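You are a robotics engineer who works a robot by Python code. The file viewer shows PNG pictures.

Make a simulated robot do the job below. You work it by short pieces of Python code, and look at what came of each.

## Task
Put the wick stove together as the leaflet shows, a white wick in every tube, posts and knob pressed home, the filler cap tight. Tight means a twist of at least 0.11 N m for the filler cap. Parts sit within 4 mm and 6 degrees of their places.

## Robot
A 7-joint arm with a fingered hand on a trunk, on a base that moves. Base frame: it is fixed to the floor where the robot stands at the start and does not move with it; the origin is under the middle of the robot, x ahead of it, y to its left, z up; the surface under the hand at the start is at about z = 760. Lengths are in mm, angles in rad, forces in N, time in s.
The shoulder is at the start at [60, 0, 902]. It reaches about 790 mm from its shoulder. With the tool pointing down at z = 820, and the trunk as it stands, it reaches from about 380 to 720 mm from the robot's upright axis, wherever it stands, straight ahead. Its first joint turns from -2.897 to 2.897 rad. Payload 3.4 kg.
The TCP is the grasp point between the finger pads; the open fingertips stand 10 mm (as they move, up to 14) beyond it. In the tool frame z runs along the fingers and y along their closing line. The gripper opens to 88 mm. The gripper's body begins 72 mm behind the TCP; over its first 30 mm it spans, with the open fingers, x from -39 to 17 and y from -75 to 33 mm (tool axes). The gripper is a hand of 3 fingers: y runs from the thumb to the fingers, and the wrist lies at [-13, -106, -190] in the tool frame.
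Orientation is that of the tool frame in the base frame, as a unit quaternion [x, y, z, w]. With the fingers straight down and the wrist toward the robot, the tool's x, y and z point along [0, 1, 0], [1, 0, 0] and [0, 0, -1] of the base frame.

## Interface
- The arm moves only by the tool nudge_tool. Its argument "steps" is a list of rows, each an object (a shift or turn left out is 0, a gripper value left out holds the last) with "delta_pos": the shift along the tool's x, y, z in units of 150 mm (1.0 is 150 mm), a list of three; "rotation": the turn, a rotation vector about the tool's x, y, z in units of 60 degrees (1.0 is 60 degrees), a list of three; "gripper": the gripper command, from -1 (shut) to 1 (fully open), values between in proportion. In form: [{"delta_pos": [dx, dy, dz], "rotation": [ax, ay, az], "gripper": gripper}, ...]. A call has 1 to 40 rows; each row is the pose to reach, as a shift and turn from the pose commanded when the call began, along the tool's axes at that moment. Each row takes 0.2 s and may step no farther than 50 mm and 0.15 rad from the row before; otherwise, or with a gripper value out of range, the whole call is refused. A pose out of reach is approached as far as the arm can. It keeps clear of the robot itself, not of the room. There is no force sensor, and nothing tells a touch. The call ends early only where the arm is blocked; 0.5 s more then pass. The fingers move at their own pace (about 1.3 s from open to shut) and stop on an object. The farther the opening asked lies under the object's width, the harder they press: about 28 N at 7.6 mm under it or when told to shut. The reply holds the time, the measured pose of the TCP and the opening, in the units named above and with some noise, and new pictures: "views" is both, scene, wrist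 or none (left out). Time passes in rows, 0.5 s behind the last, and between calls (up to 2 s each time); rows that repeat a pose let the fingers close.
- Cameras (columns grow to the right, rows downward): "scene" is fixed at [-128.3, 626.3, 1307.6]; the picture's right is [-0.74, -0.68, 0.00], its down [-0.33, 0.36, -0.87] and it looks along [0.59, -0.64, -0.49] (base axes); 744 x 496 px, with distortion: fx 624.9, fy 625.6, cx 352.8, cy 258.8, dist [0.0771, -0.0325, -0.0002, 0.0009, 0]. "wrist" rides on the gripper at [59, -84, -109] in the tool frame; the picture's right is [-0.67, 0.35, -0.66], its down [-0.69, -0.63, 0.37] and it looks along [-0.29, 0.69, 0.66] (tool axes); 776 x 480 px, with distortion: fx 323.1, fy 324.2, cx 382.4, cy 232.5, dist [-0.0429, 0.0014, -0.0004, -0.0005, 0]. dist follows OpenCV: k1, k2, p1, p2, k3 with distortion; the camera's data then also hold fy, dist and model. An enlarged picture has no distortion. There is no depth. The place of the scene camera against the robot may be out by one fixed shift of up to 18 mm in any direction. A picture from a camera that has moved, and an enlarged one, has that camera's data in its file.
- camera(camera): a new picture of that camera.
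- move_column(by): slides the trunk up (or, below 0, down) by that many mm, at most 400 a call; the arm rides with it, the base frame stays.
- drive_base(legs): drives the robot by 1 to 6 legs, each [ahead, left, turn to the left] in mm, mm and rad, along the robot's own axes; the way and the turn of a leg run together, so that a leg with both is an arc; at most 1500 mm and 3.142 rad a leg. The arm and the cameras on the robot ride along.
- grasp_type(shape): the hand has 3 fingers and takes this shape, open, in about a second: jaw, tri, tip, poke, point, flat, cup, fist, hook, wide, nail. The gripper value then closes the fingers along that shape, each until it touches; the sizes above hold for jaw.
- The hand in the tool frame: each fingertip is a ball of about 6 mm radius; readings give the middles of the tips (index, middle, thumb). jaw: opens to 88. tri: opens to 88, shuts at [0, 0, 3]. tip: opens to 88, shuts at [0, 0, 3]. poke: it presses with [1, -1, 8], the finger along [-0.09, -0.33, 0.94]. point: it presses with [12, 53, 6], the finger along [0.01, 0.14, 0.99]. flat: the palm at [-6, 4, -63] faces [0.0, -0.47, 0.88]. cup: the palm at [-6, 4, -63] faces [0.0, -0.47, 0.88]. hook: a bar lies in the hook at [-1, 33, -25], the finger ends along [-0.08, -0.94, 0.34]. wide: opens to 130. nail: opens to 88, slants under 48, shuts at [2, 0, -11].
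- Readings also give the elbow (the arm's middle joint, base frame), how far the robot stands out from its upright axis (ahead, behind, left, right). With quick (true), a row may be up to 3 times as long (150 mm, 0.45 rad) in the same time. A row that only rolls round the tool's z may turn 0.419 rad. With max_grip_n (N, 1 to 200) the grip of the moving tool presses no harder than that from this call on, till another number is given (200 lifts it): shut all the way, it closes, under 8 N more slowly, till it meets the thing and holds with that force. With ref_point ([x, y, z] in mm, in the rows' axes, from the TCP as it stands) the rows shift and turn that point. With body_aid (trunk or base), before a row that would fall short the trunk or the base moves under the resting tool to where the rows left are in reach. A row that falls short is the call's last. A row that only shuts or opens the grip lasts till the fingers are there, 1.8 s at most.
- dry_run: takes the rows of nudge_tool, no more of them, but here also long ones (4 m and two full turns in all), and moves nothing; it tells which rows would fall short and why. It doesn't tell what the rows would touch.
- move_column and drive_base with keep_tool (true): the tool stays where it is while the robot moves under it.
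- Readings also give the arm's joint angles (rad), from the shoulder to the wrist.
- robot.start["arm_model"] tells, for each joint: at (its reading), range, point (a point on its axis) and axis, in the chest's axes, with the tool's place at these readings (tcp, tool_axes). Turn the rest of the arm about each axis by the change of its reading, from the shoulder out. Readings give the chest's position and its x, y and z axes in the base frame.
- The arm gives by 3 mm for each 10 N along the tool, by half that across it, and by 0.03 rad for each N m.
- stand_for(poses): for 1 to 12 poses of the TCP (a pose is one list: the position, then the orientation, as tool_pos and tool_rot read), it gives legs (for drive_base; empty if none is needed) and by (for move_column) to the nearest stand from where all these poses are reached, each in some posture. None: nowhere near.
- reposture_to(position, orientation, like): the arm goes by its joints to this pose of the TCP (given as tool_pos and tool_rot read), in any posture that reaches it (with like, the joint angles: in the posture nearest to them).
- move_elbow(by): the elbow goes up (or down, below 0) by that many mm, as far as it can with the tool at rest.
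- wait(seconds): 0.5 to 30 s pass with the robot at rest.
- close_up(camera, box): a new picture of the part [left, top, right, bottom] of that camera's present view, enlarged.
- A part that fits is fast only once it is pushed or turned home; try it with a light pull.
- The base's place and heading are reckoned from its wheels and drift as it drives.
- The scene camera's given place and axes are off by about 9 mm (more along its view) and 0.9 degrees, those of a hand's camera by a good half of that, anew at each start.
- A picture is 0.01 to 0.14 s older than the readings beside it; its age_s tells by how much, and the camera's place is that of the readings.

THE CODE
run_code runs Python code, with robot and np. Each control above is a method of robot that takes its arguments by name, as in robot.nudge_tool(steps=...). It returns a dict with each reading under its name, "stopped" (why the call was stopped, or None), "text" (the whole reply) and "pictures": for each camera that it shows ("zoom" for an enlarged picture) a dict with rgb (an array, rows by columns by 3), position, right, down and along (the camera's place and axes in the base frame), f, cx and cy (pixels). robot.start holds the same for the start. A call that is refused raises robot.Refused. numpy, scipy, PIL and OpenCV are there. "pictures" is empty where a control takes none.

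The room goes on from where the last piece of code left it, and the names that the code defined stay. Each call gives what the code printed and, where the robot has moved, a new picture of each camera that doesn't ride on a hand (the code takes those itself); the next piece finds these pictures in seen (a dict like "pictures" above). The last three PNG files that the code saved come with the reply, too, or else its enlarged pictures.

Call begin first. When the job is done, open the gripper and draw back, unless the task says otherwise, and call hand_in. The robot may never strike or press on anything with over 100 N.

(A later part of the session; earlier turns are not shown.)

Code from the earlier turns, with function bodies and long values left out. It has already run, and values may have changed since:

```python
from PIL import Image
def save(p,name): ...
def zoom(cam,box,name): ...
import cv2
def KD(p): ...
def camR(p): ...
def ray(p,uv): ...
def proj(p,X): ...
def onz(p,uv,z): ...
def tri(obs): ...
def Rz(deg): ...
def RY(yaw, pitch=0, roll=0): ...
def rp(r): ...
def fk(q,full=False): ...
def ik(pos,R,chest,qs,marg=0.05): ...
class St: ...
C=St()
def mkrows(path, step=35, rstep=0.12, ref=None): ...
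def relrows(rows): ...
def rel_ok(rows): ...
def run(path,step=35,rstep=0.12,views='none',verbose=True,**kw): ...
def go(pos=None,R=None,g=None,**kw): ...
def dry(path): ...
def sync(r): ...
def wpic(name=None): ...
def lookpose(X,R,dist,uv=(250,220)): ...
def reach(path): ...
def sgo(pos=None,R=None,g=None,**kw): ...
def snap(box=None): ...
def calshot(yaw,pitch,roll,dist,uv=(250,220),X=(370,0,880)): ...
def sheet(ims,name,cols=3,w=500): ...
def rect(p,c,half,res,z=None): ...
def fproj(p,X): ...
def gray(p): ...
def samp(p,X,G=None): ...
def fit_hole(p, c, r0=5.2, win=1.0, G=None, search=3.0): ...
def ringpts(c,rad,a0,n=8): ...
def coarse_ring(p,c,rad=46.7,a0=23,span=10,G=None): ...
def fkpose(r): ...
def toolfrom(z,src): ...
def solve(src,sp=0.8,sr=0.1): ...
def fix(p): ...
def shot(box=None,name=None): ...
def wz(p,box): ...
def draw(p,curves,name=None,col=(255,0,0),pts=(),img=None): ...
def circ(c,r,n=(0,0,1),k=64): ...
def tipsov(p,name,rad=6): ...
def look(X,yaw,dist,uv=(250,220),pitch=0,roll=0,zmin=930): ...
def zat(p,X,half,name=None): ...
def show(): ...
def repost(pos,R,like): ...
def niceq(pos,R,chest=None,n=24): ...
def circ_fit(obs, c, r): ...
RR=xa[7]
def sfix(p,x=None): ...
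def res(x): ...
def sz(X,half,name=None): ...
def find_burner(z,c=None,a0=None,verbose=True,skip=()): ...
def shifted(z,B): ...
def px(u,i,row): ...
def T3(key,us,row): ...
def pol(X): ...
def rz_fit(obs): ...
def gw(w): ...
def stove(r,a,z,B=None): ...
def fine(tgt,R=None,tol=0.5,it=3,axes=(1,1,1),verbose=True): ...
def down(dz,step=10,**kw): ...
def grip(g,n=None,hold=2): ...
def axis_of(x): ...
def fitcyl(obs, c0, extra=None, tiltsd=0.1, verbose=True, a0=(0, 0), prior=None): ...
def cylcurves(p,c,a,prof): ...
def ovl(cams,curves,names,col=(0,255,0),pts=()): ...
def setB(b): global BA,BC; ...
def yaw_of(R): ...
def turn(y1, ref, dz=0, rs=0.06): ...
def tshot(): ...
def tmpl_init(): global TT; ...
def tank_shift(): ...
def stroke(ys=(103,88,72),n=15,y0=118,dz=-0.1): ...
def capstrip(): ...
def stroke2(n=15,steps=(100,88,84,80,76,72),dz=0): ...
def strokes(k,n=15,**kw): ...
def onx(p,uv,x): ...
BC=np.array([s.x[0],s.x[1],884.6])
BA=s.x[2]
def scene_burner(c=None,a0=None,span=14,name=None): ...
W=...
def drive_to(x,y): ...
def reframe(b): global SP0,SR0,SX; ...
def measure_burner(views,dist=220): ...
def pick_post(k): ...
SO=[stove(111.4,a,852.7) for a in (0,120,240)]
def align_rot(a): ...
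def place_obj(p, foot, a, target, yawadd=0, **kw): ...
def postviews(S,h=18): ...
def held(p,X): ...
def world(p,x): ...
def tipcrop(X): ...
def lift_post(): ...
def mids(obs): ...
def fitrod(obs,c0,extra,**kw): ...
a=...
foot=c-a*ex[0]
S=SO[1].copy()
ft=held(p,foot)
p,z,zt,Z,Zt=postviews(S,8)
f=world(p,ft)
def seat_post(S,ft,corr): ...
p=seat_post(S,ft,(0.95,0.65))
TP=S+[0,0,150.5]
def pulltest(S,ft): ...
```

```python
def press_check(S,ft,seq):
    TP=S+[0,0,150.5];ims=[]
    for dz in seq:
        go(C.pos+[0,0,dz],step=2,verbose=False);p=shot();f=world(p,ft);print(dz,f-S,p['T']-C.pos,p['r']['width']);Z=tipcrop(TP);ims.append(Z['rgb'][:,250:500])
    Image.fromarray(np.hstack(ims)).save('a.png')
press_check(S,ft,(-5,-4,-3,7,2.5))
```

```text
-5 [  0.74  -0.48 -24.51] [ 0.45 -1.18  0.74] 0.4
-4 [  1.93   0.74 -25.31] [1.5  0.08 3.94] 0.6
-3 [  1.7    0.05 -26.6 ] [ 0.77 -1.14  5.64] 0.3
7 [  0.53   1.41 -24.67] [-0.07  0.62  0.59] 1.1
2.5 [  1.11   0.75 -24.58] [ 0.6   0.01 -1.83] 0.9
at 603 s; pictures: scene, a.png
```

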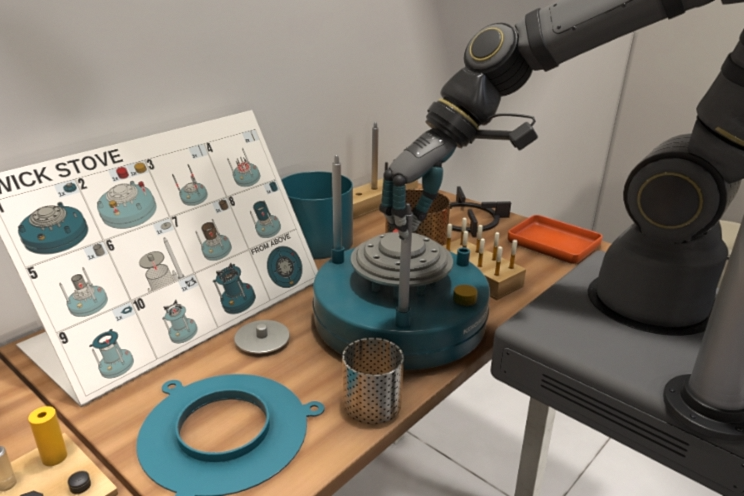

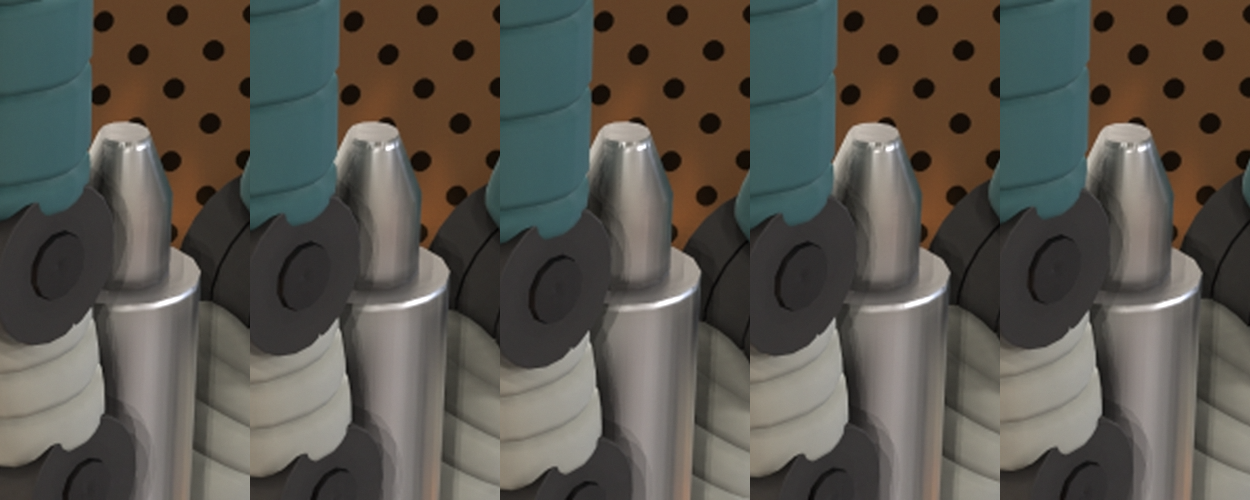

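```python
go(C.pos+[0,0,-2.5],verbose=False);grip(gw(34));go(C.pos+[0,0,80],step=15)
sgo((380,-40,1060),RY(55));sgo((500,-170,1050),RY(10));q=niceq((620,-280,1010),RY(0));repost((620,-280,1010),RY(0),q)
sgo((670,-325,975),RY(0),g=gw(32));pb=shot();zb=zat(pb,W['post2'],30);Zp=sz(W['post2']-[0,0,10],30)
Image.fromarray(np.hstack([draw(zb,[],pts=[W['post2']]),draw(Zp,[],pts=[W['post2']])[:481]])).save('a.png')
```

```text
grip w 34.8 [[6.8, 22.9, 4.2], [-6.9, 23.5, 3.3], [-0.2, -23.9, 1.9]]
t 607.3 pos [ 289.7   81.8 1052.3] err [-0.09  0.77  0.65] rerr [ 0.08 -0.1  -0.06] w 34.7 q [-0.02 -0.52  0.36  2.27  0.83  0.97 -1.21] elb [ -42. -128. 1262.] chest 1022.0
t 608.8 pos [ 378.1  -40.2 1060.2] err [-1.9 -0.2  0.2] rerr [-0.  -0.   0.2] w 34.7 q [ 0.16 -0.29  0.14  2.08  0.66  1.06 -1.22] elb [  17. -127. 1281.] chest 1022.0
t 611.2 pos [ 502.2 -172.1 1051.6] err [ 2.2 -2.1  1.6] rerr [-0.05 -0.41  0.14] w 34.7 q [ 0.33  0.01  0.14  1.81  0.33  0.73 -0.55] elb [  95. -145. 1283.] chest 1022.0
t 612.9 pos [ 621.6 -281.4 1009.6] err [ 1.6 -1.4 -0.4] rerr [-0.08  0.08  0.24] w 34.7 q [ 0.35  0.57  0.04  1.19  0.25  0.78 -0.45] elb [ 221. -193. 1222.] chest 1024.7
t 614.2 pos [ 669.6 -323.9  975.1] err [-0.4  1.1  0.1] rerr [-0.08  0.08  0.24] w 32.8 q [ 0.39  0.93  0.04  0.71  0.25  0.91 -0.47] elb [ 275. -226. 1154.] chest 1024.7
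at 615 s; pictures: scene, a.png
```

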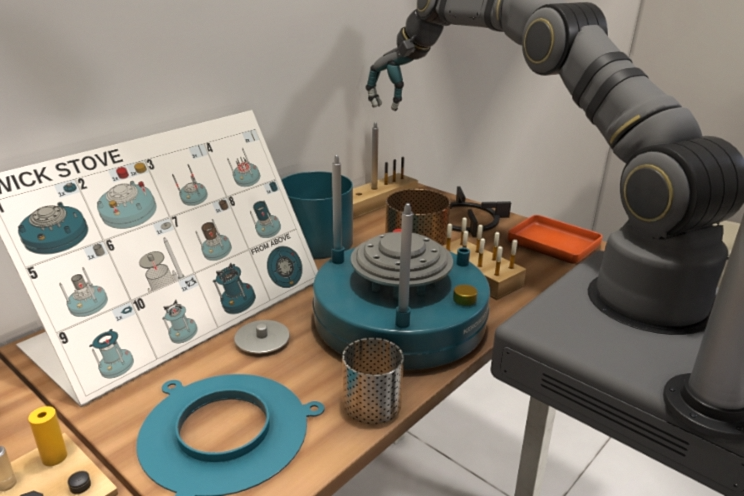

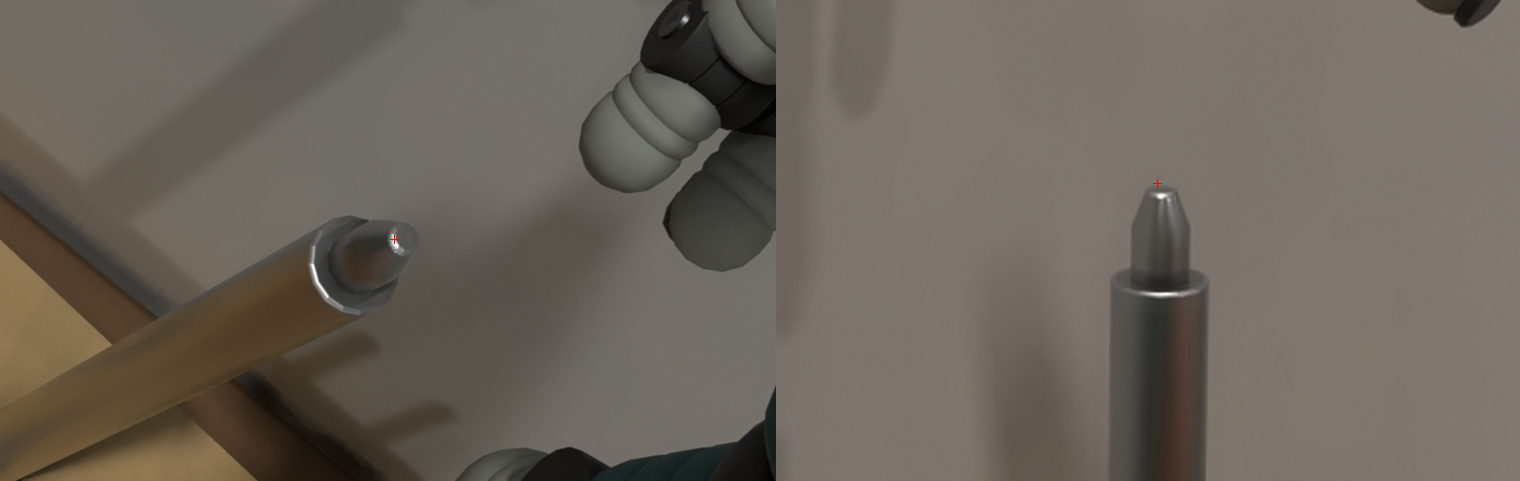

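```python
X,e=tri([(zb,(404,239)),(Zp,(1161-776,189))]);print(X,e,X-W['post2']);W['post2']=onz(zb,(404,239),934.2);print(W['post2'])
p=pick_post('post2');lift_post()
sgo((400,-130,1075),RY(60),step=25);sgo(SO[2]+[0,0,222],RY(78),step=25);sgo(SO[2]+[0,0,168],step=15)
p,z,zt,Z,Zt=postviews(SO[2],22)
```

```text
[ 686.73 -313.42  933.01] [0.47, 0.47] [ 1.28 -1.65 -1.19]
[ 686.43 -312.85  934.2 ]
t 615.4 pos [ 685.7 -312.6  963.7] err [-0.73  0.25 -1.3 ] rerr [-0.08  0.08  0.16] w 32.8 q [ 0.35  1.03  0.02  0.56  0.23  0.95 -0.43] elb [ 285. -219. 1128.] chest 1024.7
fine 1 T [ 686.61 -312.33  907.98] e [-0.18 -0.52  0.02] off [ 0.35 -0.36  0.11] tilt [-0.03  0.02  0.15]
grip w 4.4 [[6.8, 6.9, 4.0], [-7.9, 6.9, 3.2], [-0.9, -11.1, 1.5]]
t 625.5 pos [ 687.2 -312.5  962.7] err [ 1.44 -0.53 -0.17] rerr [-0.08  0.08  0.24] w 4.2 q [ 0.35  1.04  0.02  0.55  0.23  0.95 -0.42] elb [ 286. -220. 1122.] chest 1024.7
t 626.8 pos [ 629.4 -312.3  999.4] err [-0.6  -0.33 -0.6 ] rerr [-0.08 -0.08  0.24] w 3.8 q [ 0.42  0.67  0.06  1.07  0.27  0.82 -0.51] elb [ 230. -212. 1208.] chest 1024.6
t 628.4 pos [ 589.5 -313.1 1074.3] err [-0.5  -1.13 -0.7 ] rerr [-0.08 -0.08  0.16] w 2.7 q [ 0.45  0.49  0.05  1.11  0.27  0.96 -0.5 ] elb [ 196. -204. 1237.] chest 1024.7
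t 630.7 pos [ 468.8 -146.9 1073.7] err [-1.2  3.1 -1.3] rerr [ 0.03 -0.16 -0.05] w 2.3 q [ 0.38 -0.1   0.19  1.85  0.44  0.87 -0.74] elb [  66. -134. 1286.] chest 1024.7
t 632.7 pos [ 400.  -128.6 1074.9] err [ 0.   1.4 -0.1] rerr [-0.08  0.14  0.09] w 2.3 q [ 0.35 -0.13  0.05  1.87  0.66  1.3  -1.5 ] elb [  62. -135. 1285.] chest 1024.7
t 634.1 pos [ 323.3 -105.6 1074.7] err [-0.81  1.76 -0.  ] rerr [ 0.23 -0.02 -0.17] w 2.3 q [ 0.31 -0.31  0.01  2.05  0.65  1.49 -1.74] elb [  15. -123. 1280.] chest 1022.1
t 635.6 pos [ 323.  -105.3 1021.1] err [-1.11  2.06  0.4 ] rerr [ 0.23 -0.02 -0.17] w 2.3 q [ 0.3  -0.28  0.01  2.19  0.67  1.35 -1.84] elb [  24. -127. 1280.] chest 1022.1
[ 323.27 -106.56 1021.11] [[8.9, 6.0, 4.5], [-7.1, 5.1, 3.7], [1.4, -9.9, 1.8]] 2.3
at 636 s; pictures: scene, a.png, b.png
```

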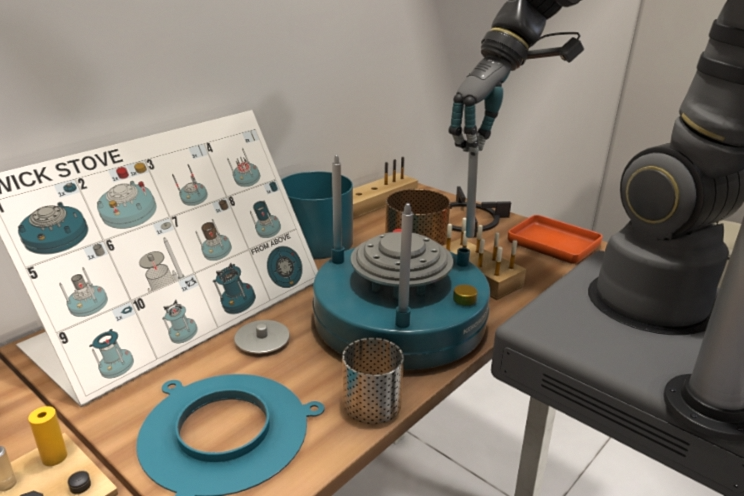

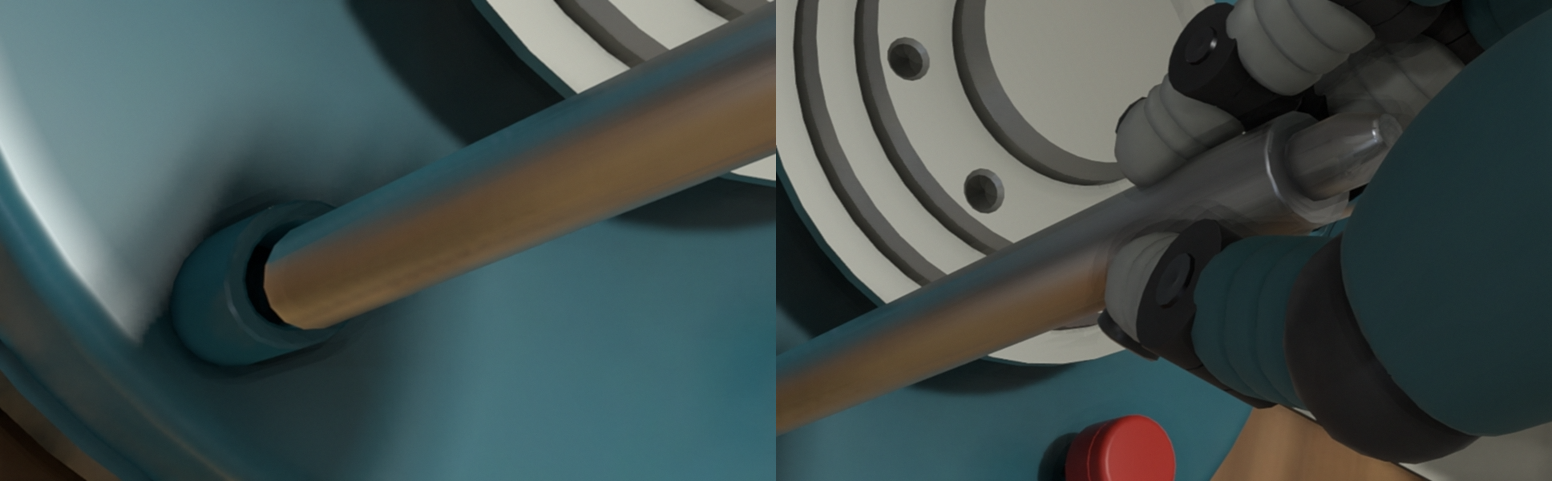

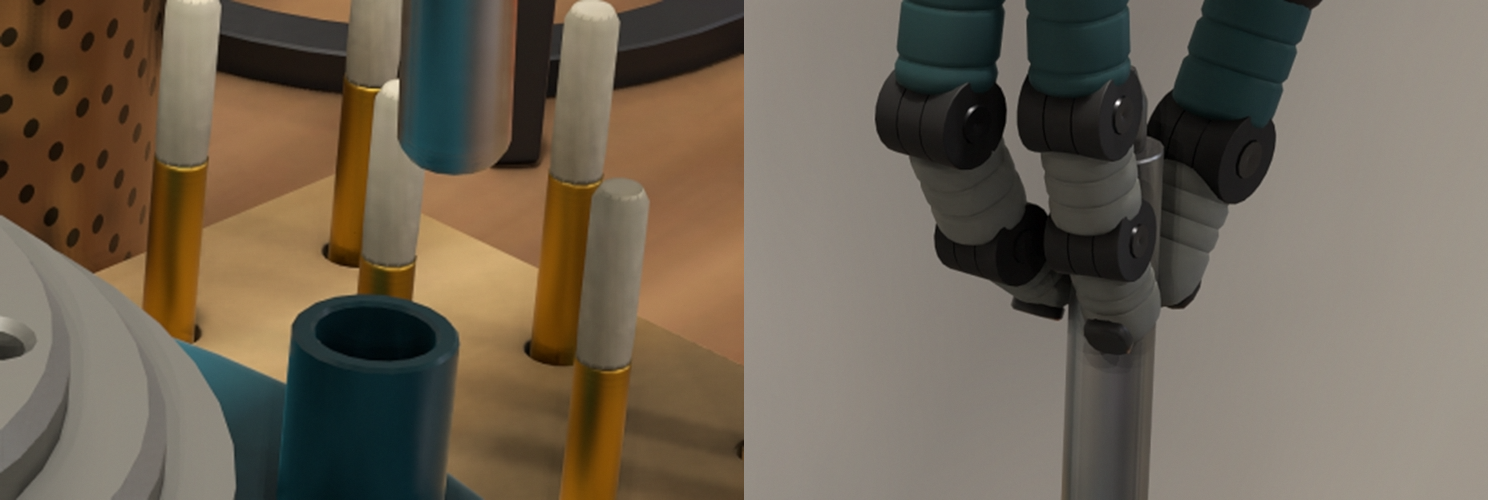

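```python
c,a,ex=fitrod([(zt,'p',0,0,[(1388-776,131)]),(Zt,'s',0,6.4,[(319,480),(406,480)]),(Zt,'s',0,6.4,[(323,370),(409,370)]),(Z,'s',0,6.4,[(404,20),(518,20),(398,130),(512,130)]),(Z,'c',174,4.9,[(453,174)]),
 (z,'s',0,6.4,[(330,208),(380,308),(740,16),(740,168)]),(zt,'s',0,6.4,[(10,349),(10,431),(300,211),(300,317)])],p['T']+[0,0,28],{})
foot=c-a*174;print('foot',foot)
def lat_fix(Z,u,S0_):
    X=onz(Z,u,S0_[2]);d=ray(Z,u)[1][:2];n=np.array([-d[1],d[0]])/np.linalg.norm(d);S=S0_.copy();S[:2]+=n*((X-S)[:2]@n);return S
S=lat_fix(Z,(376,332),SO[2]);print(S,SO[2])
assert np.linalg.norm((foot-S)[:2])<16 and foot[2]>866
ft=held(p,foot);place_obj(p,foot,a,S+[0,0,9],step=5,rstep=0.03)
p,z,zt,Z,Zt=postviews(S,8)
f=world(p,ft);print(f-S)
draw(z,[circ(S,10),circ(S-[0,0,22],10),circ(f+[0,0,2],6.4)],'c.png',(0,255,0));
```

```text
top [ 323.38 -103.26 1048.18] tilt deg [1.52 3.2 ] {} rms mm 0.43 max 1.85
foot [ 318.78 -112.98  874.52]
[ 323.73 -107.59  852.7 ] [ 324.11 -107.36  852.7 ]
t 637.2 pos [ 324.8 -109.1 1007.8] err [-0.37  1.07 -0.28] rerr [-0.38 -0.16 -0.18] w 2.3 q [ 0.3  -0.26 -0.03  2.23  0.71  1.33 -1.93] elb [  29. -128. 1284.] chest 1022.1
[ 325.51 -109.58 1008.7 ] [[8.9, 6.0, 4.5], [-7.1, 5.1, 3.7], [1.4, -9.9, 1.8]] 2.3
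[ 1.4  -1.77  9.2 ]
at 638 s; pictures: scene, a.png, b.png, c.png
```

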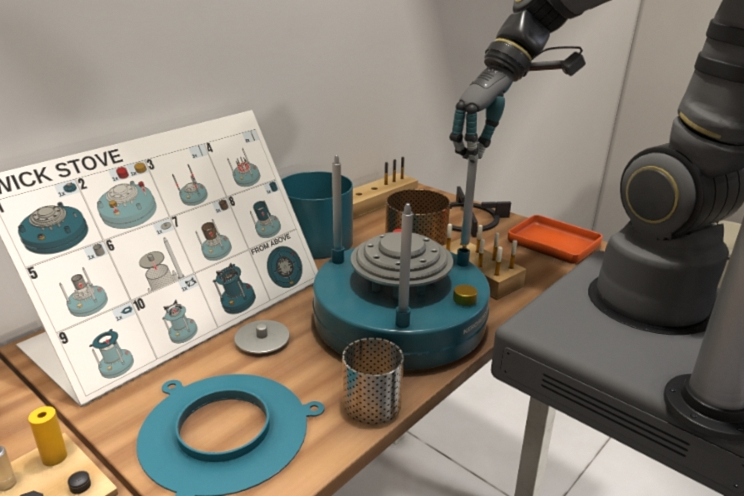

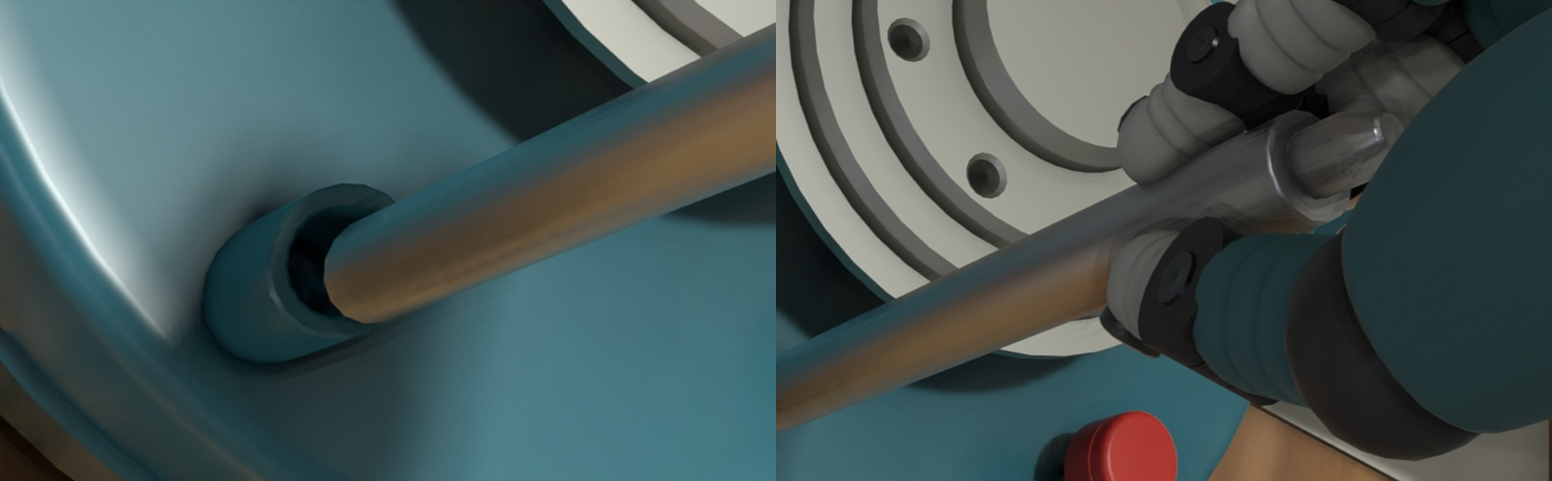

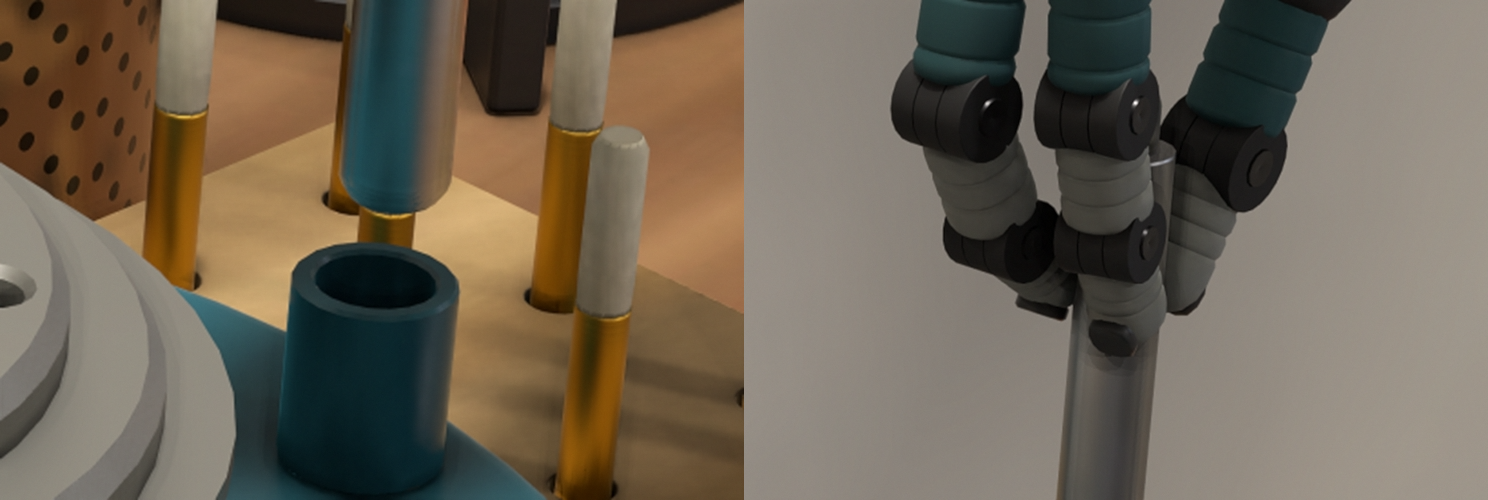

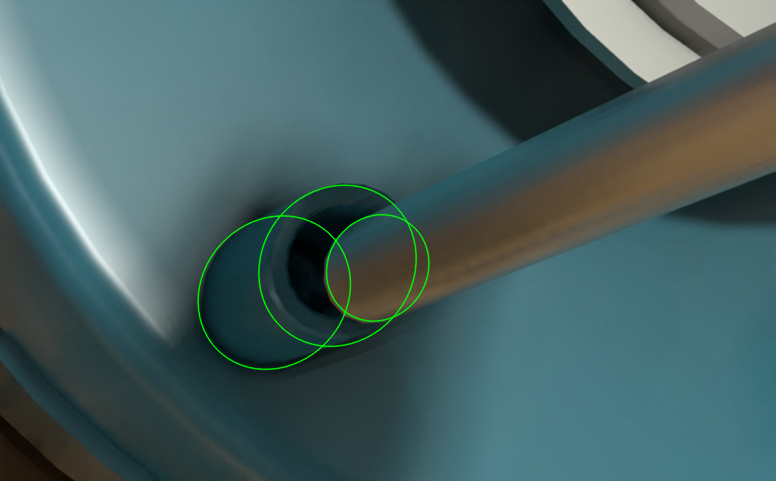

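```python
def latoff(items):
    A=[];b=[]
    for cam,uo,zo,ut,zt_ in items:
        Xo=onz(cam,uo,zo);Xt=onz(cam,ut,zt_);d=((Xo+Xt)/2-cam['position'])[:2];n=np.array([-d[1],d[0]])/np.linalg.norm(d);A.append(n);b.append(n@(Xt-Xo)[:2])
    return np.linalg.lstsq(np.array(A),np.array(b),rcond=None)[0]
corr=latoff([(Z,(397.5,180),864,(375,280),852.7),(z,(377,268),864,(340,264),852.7)]);print(corr)
go(C.pos+[corr[0],corr[1],-2],verbose=False)
p=shot();print(world(p,ft)-S);Z=sz(S+[0,0,3],25);z=zat(p,S+[0,0,8],25);Image.fromarray(np.hstack([z['rgb'],Z['rgb'][:481]])).save('a.png')
```

```text
[-0.14  3.01]
[0.6  0.13 7.06]
at 639 s; pictures: scene, a.png
```

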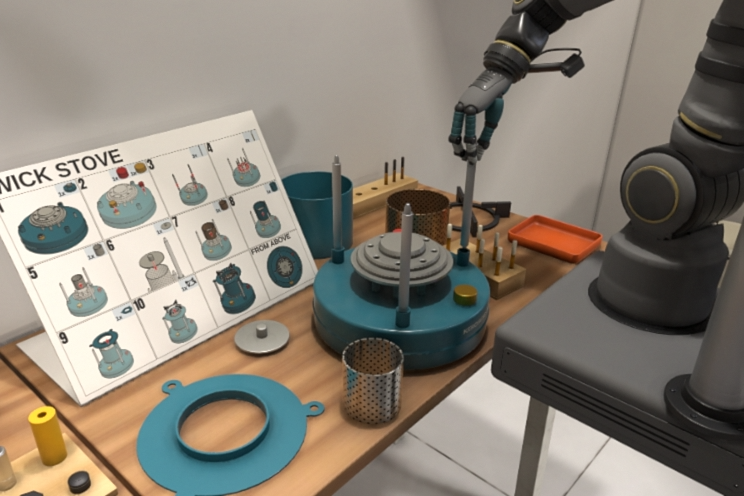

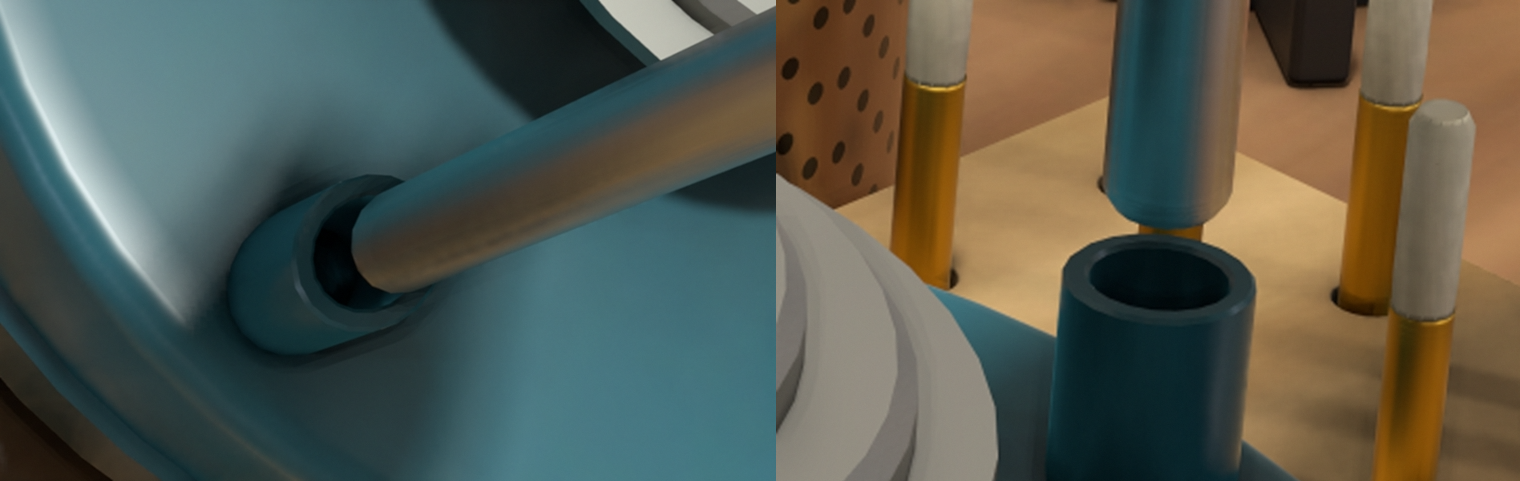

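```python
p=seat_post(S,ft,(0.3,0.2))
f=world(p,ft)-S
if f[2]<-21: press_check(S,ft,(-3,-1,7,2))
```

```text
[ 2.62 -0.16  2.45]
[ 1.89  0.3  -1.23] [ 0.69 -0.73  1.18] 2.6
[ 0.47  1.14 -6.86] [-0.72  0.27  0.56] 2.0
[  1.42   0.67 -11.87] [ 0.2  -0.25  0.54] 2.0
[  1.41   0.01 -17.35] [ 0.14 -0.79  0.07] 2.0
[  0.59   1.36 -21.83] [-0.7   0.53  0.58] 2.0
[  0.25   0.95 -24.37] [-0.91  0.09  1.04] 2.0
[  0.7    1.17 -25.16] [-0.37 -0.68  3.25] 2.0
[  0.68   1.73 -25.97] [-0.42  0.04  5.45] 2.9
-3 [  0.55   0.63 -27.84] [-0.67 -0.98  6.57] 4.9
-1 [  0.53   0.96 -29.6 ] [-0.88 -0.78  5.82] 5.4
7 [  0.17   0.39 -27.97] [-0.42 -0.98  0.44] 4.8
2 [ -0.3    0.13 -27.34] [-0.63 -1.47 -0.93] 4.7
at 657 s; pictures: scene, a.png
```

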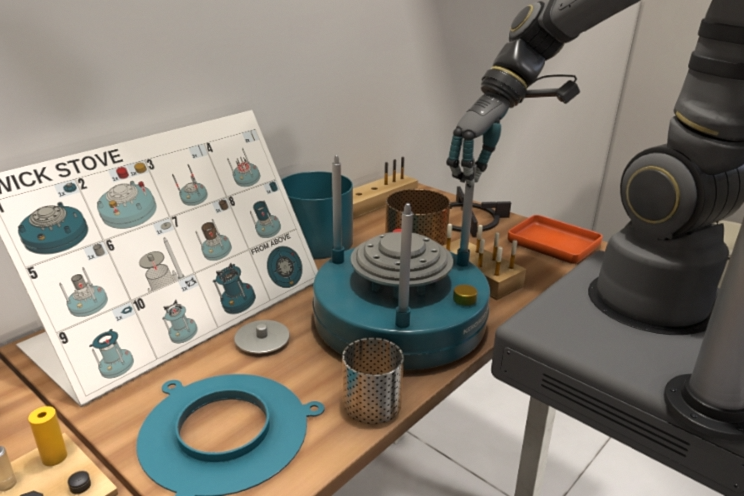

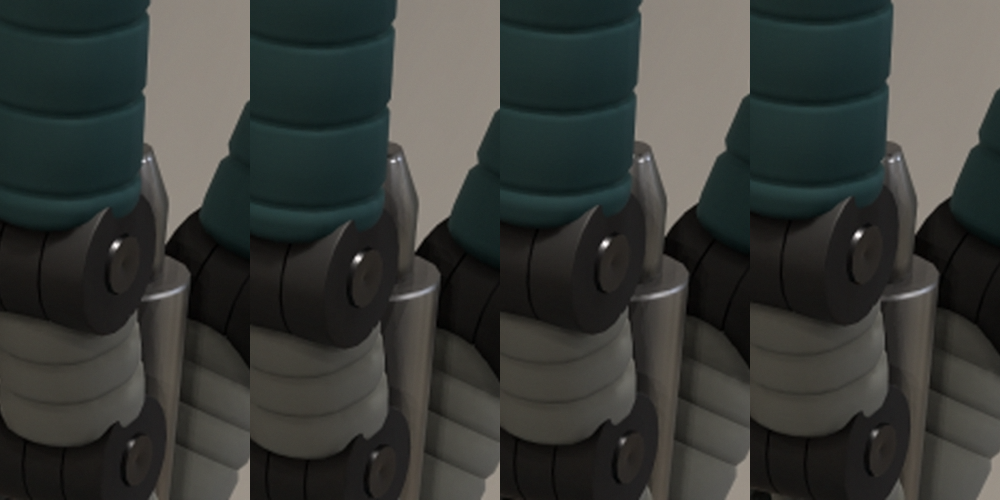

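```python
go(C.pos+[0,0,-1.5],verbose=False);grip(gw(34));go(C.pos+[0,0,100],step=15)
TIPS=[stove(111.4,a,1003.5) for a in (0,120,240)]
sgo((345,-60,1090),RY(60));p=shot(name='b.png')
zs=[zat(p,t,20) for t in TIPS];Zs=[sz(t,20) for t in TIPS]
sheet([draw(c_,[circ(t-[0,0,13],6.4)],None,(0,255,0),[t]) for c_,t in zip(zs+Zs,TIPS+TIPS)],'a.png',3,520)
```

```text
grip w 34.1 [[7.8, 22.9, 3.7], [-6.9, 22.9, 3.4], [-0.6, -23.9, 1.8]]
t 660.9 pos [ 324.2 -106.6 1072. ] err [-1.13  0.36  0.42] rerr [-0.11  0.16 -0.17] w 34.2 q [ 0.28 -0.31 -0.04  2.07  0.69  1.48 -1.78] elb [  14. -126. 1281.] chest 1021.0
t 662.1 pos [ 344.5  -61.6 1086.8] err [-0.5 -1.6 -3.2] rerr [ 0.11 -0.03  0.09] w 34.2 q [ 0.32 -0.4   0.17  2.07  0.7   1.28 -1.34] elb [  -5. -111. 1276.] chest 1020.4
at 663 s; pictures: scene, b.png, a.png
```

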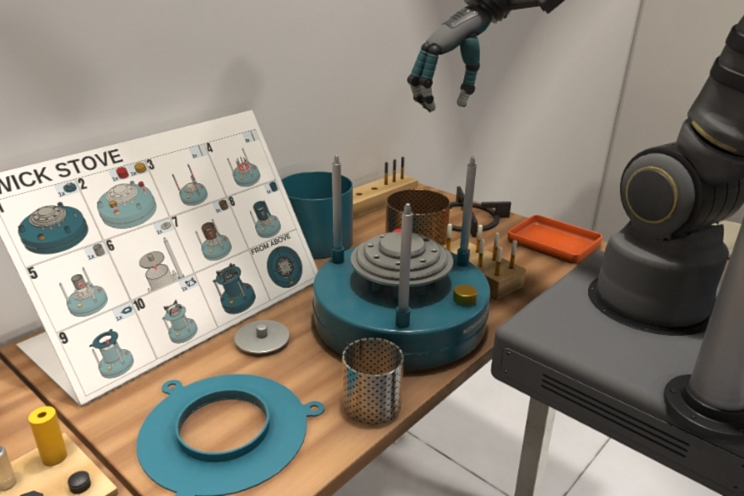

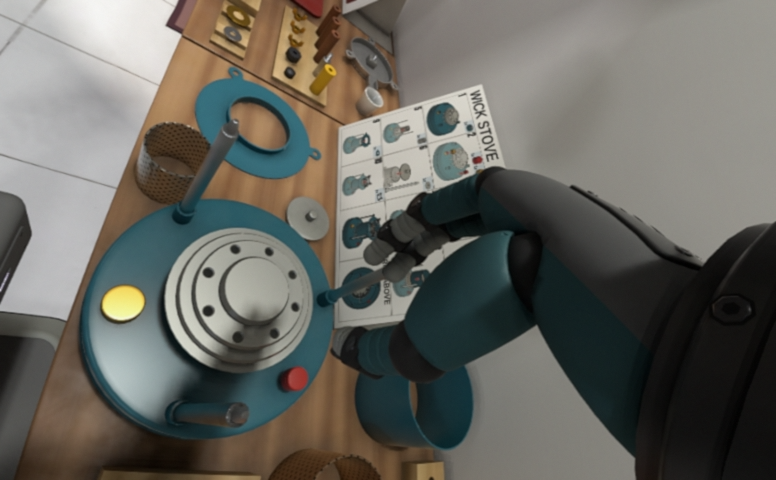

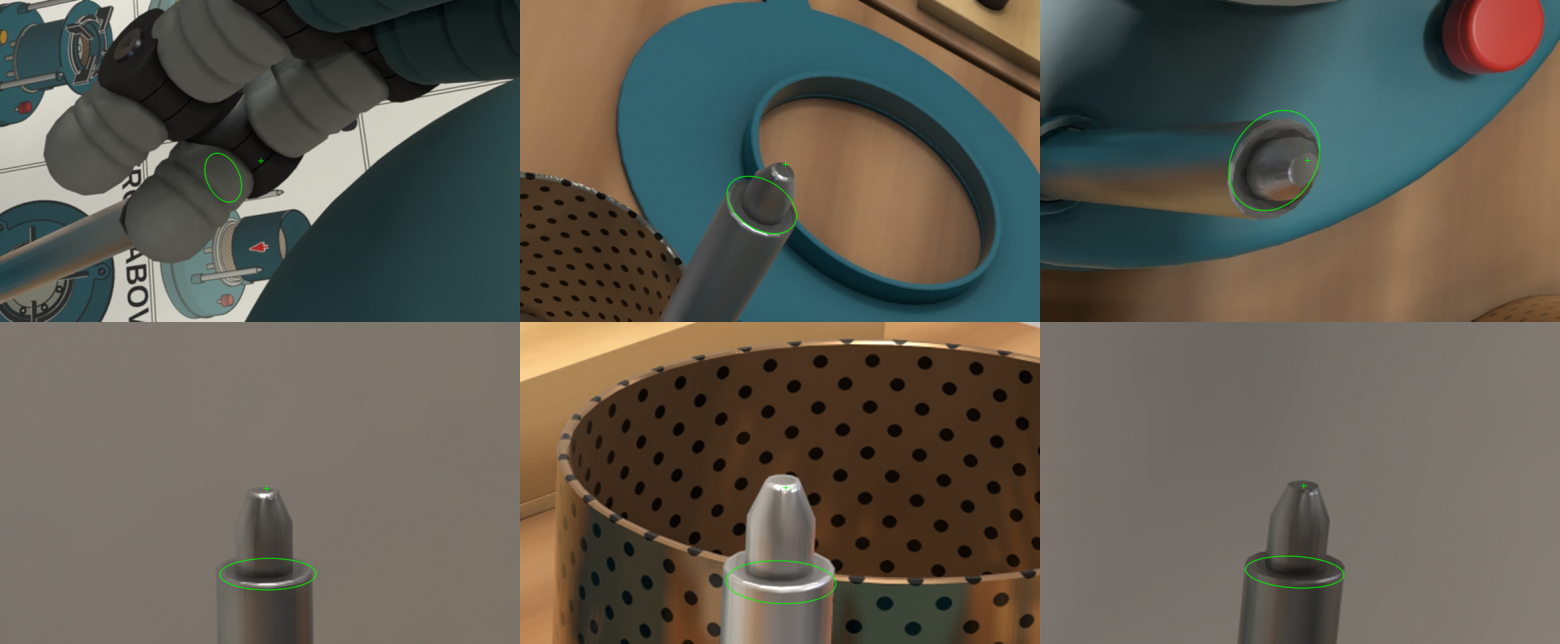

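```python
def boxpts(lo,hi,s=8):
    g=[np.linspace(lo[i],hi[i],int(np.ceil((hi[i]-lo[i])/s))+1) for i in range(3)]
    P=np.stack(np.meshgrid(*g,indexing='ij'),-1).reshape(-1,3)
    m=np.zeros(len(P),bool)
    for i in range(3):m|=(P[:,i]==lo[i])|(P[:,i]==hi[i])
    return P[m]
def sph(c,r,n=150):
    i=np.arange(n)+.5;ph=np.arccos(1-2*i/n);th=np.pi*(1+5**.5)*i
    return np.array(c)+r*np.stack([np.cos(th)*np.sin(ph),np.sin(th)*np.sin(ph),np.cos(ph)],1)
BODY=np.vstack([boxpts((-39,-75,-102),(17,33,-72))]+[sph((-13,-106+0.6*t,-190+0.8*t),46) for t in (0,25,50,75)]+[sph((59,-84,-109),26),sph((35,-88,-130),20)])
def handpts(w):
    h=w/2
    return np.vstack([BODY,boxpts((-15,-h-14,-8),(15,h+14,9)),boxpts((-16,-h-22,-30),(16,h+24,-8)),boxpts((-24,-min(57,h+42),-72),(20,min(62,h+32),-30))])
def clearance(pos,R,w=24,extra=None,posts=None):
    P=handpts(w)
    if extra is not None:P=np.vstack([P,extra])
    X=P@R.T+pos;best=1e9
    for t in (posts or [stove(111.4,a,1004) for a in (0,120,240)]):
        d=np.hypot(np.maximum(np.hypot(X[:,0]-t[0],X[:,1]-t[1])-6.4,0),np.maximum(X[:,2]-t[2],0));best=min(best,d.min())
    return best
for k,h in enumerate(ringpts(BC,RR,BA)):
    print(k,h[:2].round(),[int(min(clearance(h+[0,0,dz],RY(y)) for dz in (18,50,80))) for y in range(0,91,10)])
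sgo((380,-130,1090),RY(35));r=drive_to(-125,-20)
```

```text
0 [400.  22.] [0, 0, 4, 15, 14, 14, 18, 23, 25, 17]
1 [371.  42.] [0, 0, 0, 5, 21, 37, 43, 43, 47, 35]
2 [337.  36.] [8, 13, 24, 34, 39, 39, 36, 33, 28, 21]
3 [317.   7.] [26, 40, 53, 42, 33, 24, 17, 12, 10, 10]
4 [323. -27.] [34, 33, 26, 16, 8, 0, 0, 0, 0, 0]
5 [352. -47.] [14, 5, 1, 0, 0, 0, 0, 0, 0, 2]
6 [386. -41.] [11, 6, 0, 0, 0, 2, 2, 0, 0, 0]
7 [406. -12.] [16, 18, 20, 19, 18, 15, 16, 6, 0, 0]
t 664.0 pos [ 379.7 -129.7 1090.7] err [-0.3  0.3  0.7] rerr [0.41 0.04 0.08] w 34.2 q [ 0.44 -0.37  0.14  2.04  0.62  1.12 -1.1 ] elb [   5. -107. 1281.] chest 1020.4
None [-122.7, -19.0, -0.0]
at 667 s; pictures: scene
```

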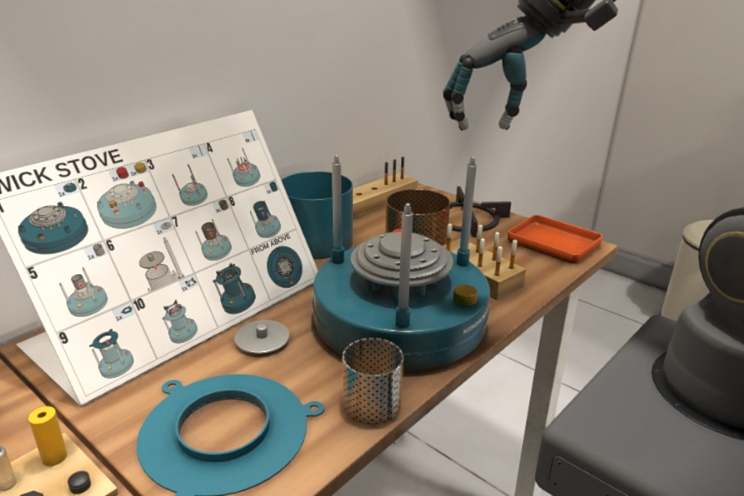

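```python
def cgo(pos=None,R=None,g=None,w=None,extra=None,mn=6,**kw):
    pos=C.pos if pos is None else np.array(pos,float);R=C.R if R is None else R
    w=max(C.last['width'],(g+1)*44 if g is not None else 0) if w is None else w
    cl=min(clearance(p_,R_,w,extra) for p_,R_,_ in mkrows([(pos,R,None)],12,0.1))
    if cl<mn: raise RuntimeError('clearance %.1f'%cl)
    r=sgo(pos,R,g,**kw)
    if r is None: raise RuntimeError('reach')
    return r
def mburner(poses):
    bs=[]
    for pos,yaw in poses:
        cgo(pos,RY(yaw));p=shot();b=find_burner(zat(p,BC,60))
        if b is not None:bs.append(b)
    return np.mean(bs,0)
b=mburner([((370,-40,1040),25),((345,-15,975),15)]);reframe(b)
p=shot();Z=sz(p['T']+p['TR']@np.array([0,-40,-80]),150)
im=Z['rgb'].copy()
for u in fproj(Z,handpts(34)@p['TR'].T+p['T']):cv2.circle(im,(int(u[0]),int(u[1])),0,(0,255,0),-1)
Image.fromarray(np.hstack([Z['rgb'],im])).save('a.png')
ys=list(range(-120,151,10));print('    ',ys)
for k,h in enumerate(ringpts(BC,RR,BA)):
    print(k,[int(min(clearance(h+[0,0,dz],RY(y)) for dz in (18,50,80))) for y in ys])
```

```text
t 668.5 pos [ 369.7  -39.4 1040.2] err [-0.3  0.6  0.2] rerr [-0.06 -0.1   0.32] w 34.2 q [ 0.43  0.05  0.21  1.79  0.51  0.83 -0.92] elb [ -23.  -29. 1278.] chest 1021.8
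burner [359.98  -0.31 885.8   32.9 ] n 8 rms 0.06
t 670.1 pos [346.5 -16.1 974.2] err [ 1.5 -1.1 -0.8] rerr [-0.03 -0.41 -0.05] w 34.2 q [ 0.38 -0.03  0.25  2.1   0.5   0.51 -0.75] elb [ -39.  -22. 1282.] chest 1021.8
burner [359.03  -0.24 884.95  32.85] n 8 rms 0.07
reframe dth -0.09 shift at burner [-1.86  2.1 ]
     [-120, -110, -100, -90, -80, -70, -60, -50, -40, -30, -20, -10, 0, 10, 20, 30, 40, 50, 60, 70, 80, 90, 100, 110, 120, 130, 140, 150]
0 [21, 32, 44, 44, 40, 31, 23, 19, 18, 16, 18, 8, 0, 0, 5, 15, 14, 14, 18, 23, 25, 17, 17, 17, 7, 4, 0, 0]
1 [36, 45, 36, 26, 16, 8, 2, 0, 0, 0, 0, 3, 0, 0, 0, 5, 21, 37, 42, 43, 47, 35, 25, 23, 16, 9, 5, 5]
2 [19, 14, 6, 1, 0, 0, 0, 0, 0, 0, 2, 5, 8, 14, 24, 34, 39, 39, 36, 33, 28, 21, 14, 11, 10, 15, 16, 13]
3 [7, 0, 0, 0, 0, 0, 0, 2, 0, 0, 2, 13, 27, 40, 53, 42, 33, 24, 17, 12, 10, 10, 14, 6, 0, 0, 0, 11]
4 [23, 19, 13, 8, 10, 13, 12, 0, 0, 0, 5, 22, 34, 33, 26, 15, 8, 0, 0, 0, 0, 0, 0, 2, 0, 0, 1, 13]
5 [2, 5, 13, 10, 11, 9, 9, 14, 15, 10, 14, 19, 14, 5, 1, 0, 0, 0, 0, 0, 0, 2, 5, 8, 14, 24, 35, 39]
6 [0, 0, 0, 5, 22, 36, 41, 45, 42, 29, 23, 19, 11, 6, 0, 0, 0, 2, 2, 0, 0, 0, 1, 16, 32, 48, 45, 34]
7 [0, 4, 12, 23, 34, 44, 39, 36, 38, 31, 24, 17, 16, 18, 20, 19, 18, 15, 16, 6, 0, 0, 7, 23, 25, 23, 16, 5]
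at 671 s; pictures: scene, a.png
```

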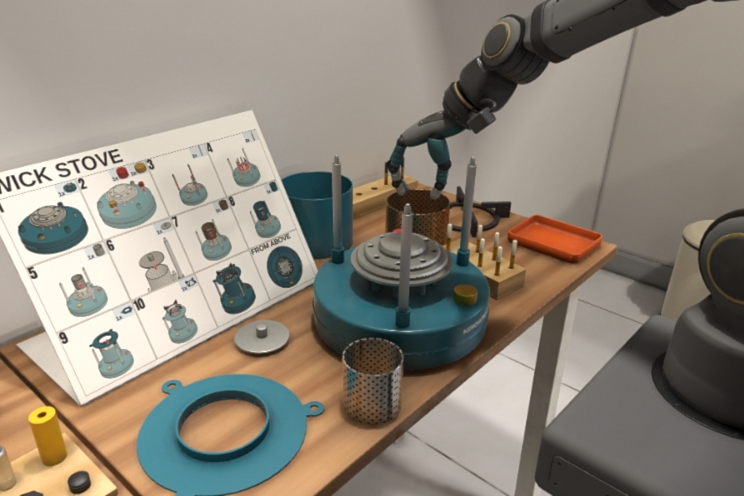

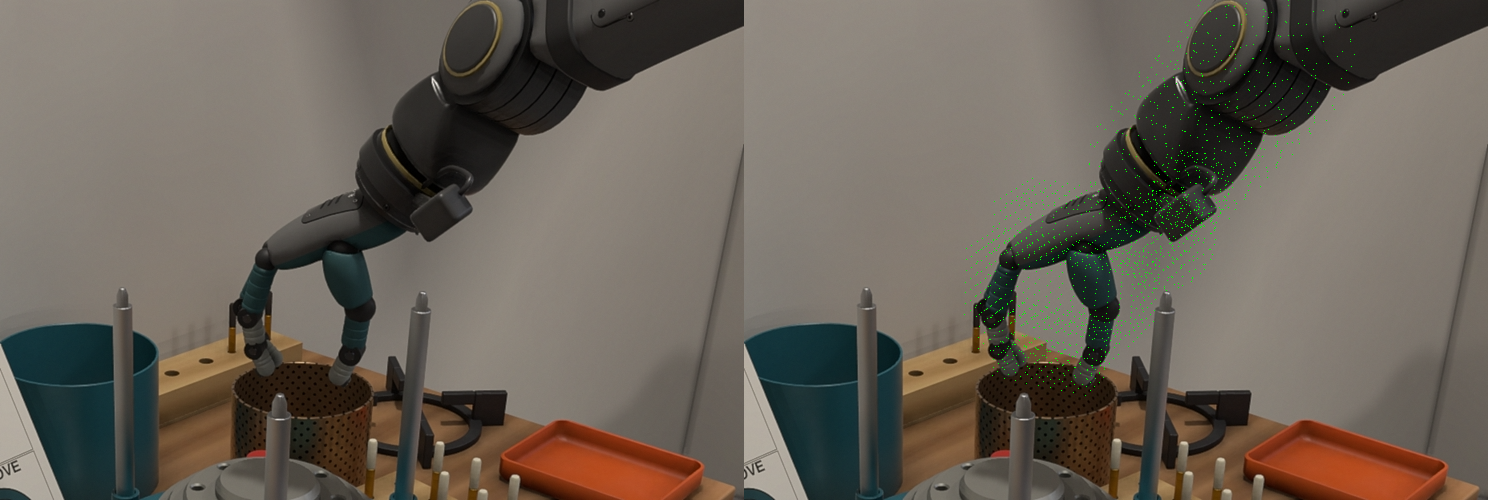

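```python
cgo((345,-15,1040));cgo((380,-250,1040),RY(45),g=gw(24))
cgo((385,-250,900),RY(45));p1=shot();z1=zat(p1,(340,-195,820),75,'a.png')
cgo((300,-290,900),RY(5));p2=shot();z2=zat(p2,(340,-195,820),75,'b.png')
```

```text
t 672.2 pos [ 344.9  -14.8 1039.7] err [-0.1  0.2 -0.3] rerr [-0.05 -0.25 -0.05] w 34.2 q [ 0.38 -0.1   0.25  1.96  0.4   0.71 -0.62] elb [ -61.  -15. 1286.] chest 1021.8
t 674.2 pos [ 381.3 -248.9 1039. ] err [ 1.3  1.1 -1. ] rerr [ 0.06 -0.15  0.08] w 23.7 q [ 0.7   0.64  0.03  0.98  0.63  1.47 -1.52] elb [  73. -132. 1209.] chest 1021.8
t 675.7 pos [ 387.7 -251.4  899.2] err [ 2.7 -1.4 -0.8] rerr [ 0.06 -0.15  0.08] w 23.7 q [ 0.72  0.76  0.06  1.24  0.67  1.16 -1.75] elb [  90. -152. 1186.] chest 1021.7
t 678.0 pos [ 302.1 -289.2  899.9] err [ 2.1  0.8 -0.1] rerr [-0.25  0.07  0.11] w 23.7 q [ 0.81  0.38 -0.03  1.84  0.87  0.69 -1.55] elb [  24. -110. 1251.] chest 1021.7
at 678 s; pictures: scene, a.png, b.png
```

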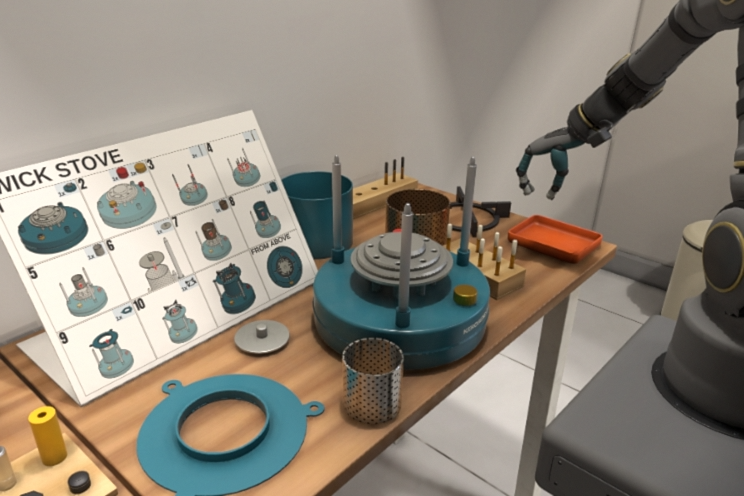

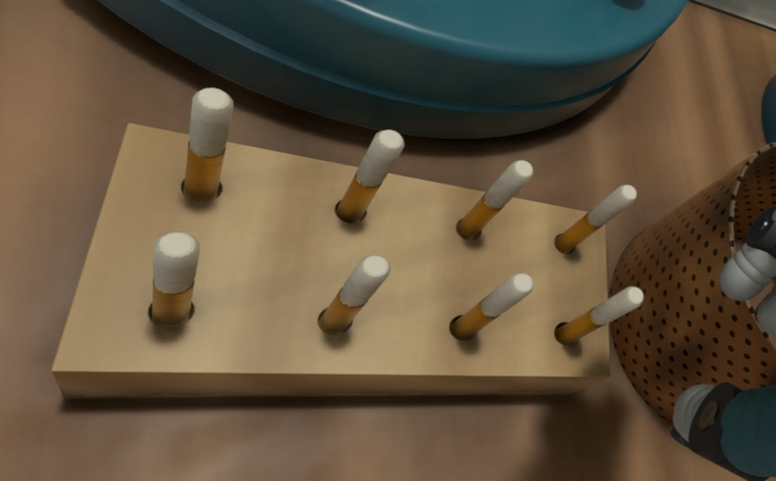

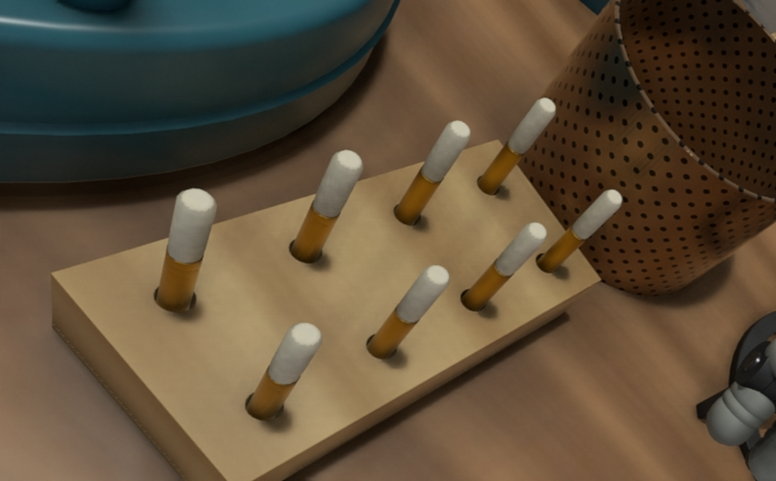

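```python
ta=[(213,99),(392,139),(523,169),(628,192),(177,244),(377,266),(523,283),(635,295)]
tb=[(197,199),(348,159),(459,129),(546,105),(306,333),(438,274),(537,231),(613,197)]
ha=[(201,188),(351,210),(468,229),(565,243),(171,311),(335,321),(463,328),(567,334)]
hb=[(175,297),(306,251),(407,213),(488,184),(265,406),(382,347),(473,299),(547,262)]
WK=[]
for i in range(8):
    X,e=tri([(z1,ta[i]),(z2,tb[i])]);Hh,e2=tri([(z1,ha[i]),(z2,hb[i])]);WK.append(X);print(i,X,e,Hh,[int(min(clearance(X+[0,0,dz],RY(y)) for dz in (-5,40,80,120,160))) for y in (0,15,30,45,60)])
def over_wick(i,yaw=45,zg=838):
    X=WK[i];cgo((X[0],X[1],880),RY(yaw),g=gw(22),verbose=False);p=fine((X[0],X[1],862),it=1,verbose=False)
    down(862-zg,step=8,verbose=False);return fine((X[0],X[1],zg),it=2,tol=0.6)
p=over_wick(4);z=zat(p,p['T']-[0,0,15],35);Z=sz(p['T']-[0,0,15],35);Image.fromarray(np.hstack([z['rgb'],Z['rgb'][:481]])).save('a.png')
```

```text
0 [ 295.77 -169.55  842.81] [0.34, 0.34] [ 295.85 -169.78  793.19] [38, 28, 18, 14, 18]
1 [ 332.08 -174.08  841.2 ] [0.16, 0.16] [ 331.54 -174.83  792.81] [42, 42, 38, 29, 19]
2 [ 367.26 -179.31  841.14] [0.24, 0.24] [ 366.88 -180.02  793.07] [9, 32, 54, 57, 49]
3 [ 403.26 -184.37  841.06] [0.22, 0.22] [ 403.45 -184.68  791.84] [0, 14, 41, 66, 83]
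4 [ 290.63 -205.17  843.12] [0.31, 0.31] [ 290.63 -205.36  793.32] [73, 63, 54, 50, 51]
5 [ 326.61 -210.21  842.06] [0.28, 0.28] [ 326.19 -210.63  792.88] [59, 76, 66, 57, 51]
6 [ 362.55 -215.67  841.37] [0.25, 0.25] [ 362.02 -215.53  792.71] [35, 61, 86, 80, 70]
7 [ 398.85 -220.82  840.55] [0.19, 0.19] [ 399.07 -220.69  791.19] [24, 50, 77, 103, 99]
fine 2 T [ 290.92 -205.44  836.97] e [-0.29  0.27  1.03] off [ 1.93 -0.33 -0.59] tilt [ 0.03 -0.01  0.06]
at 686 s; pictures: scene, a.png
```

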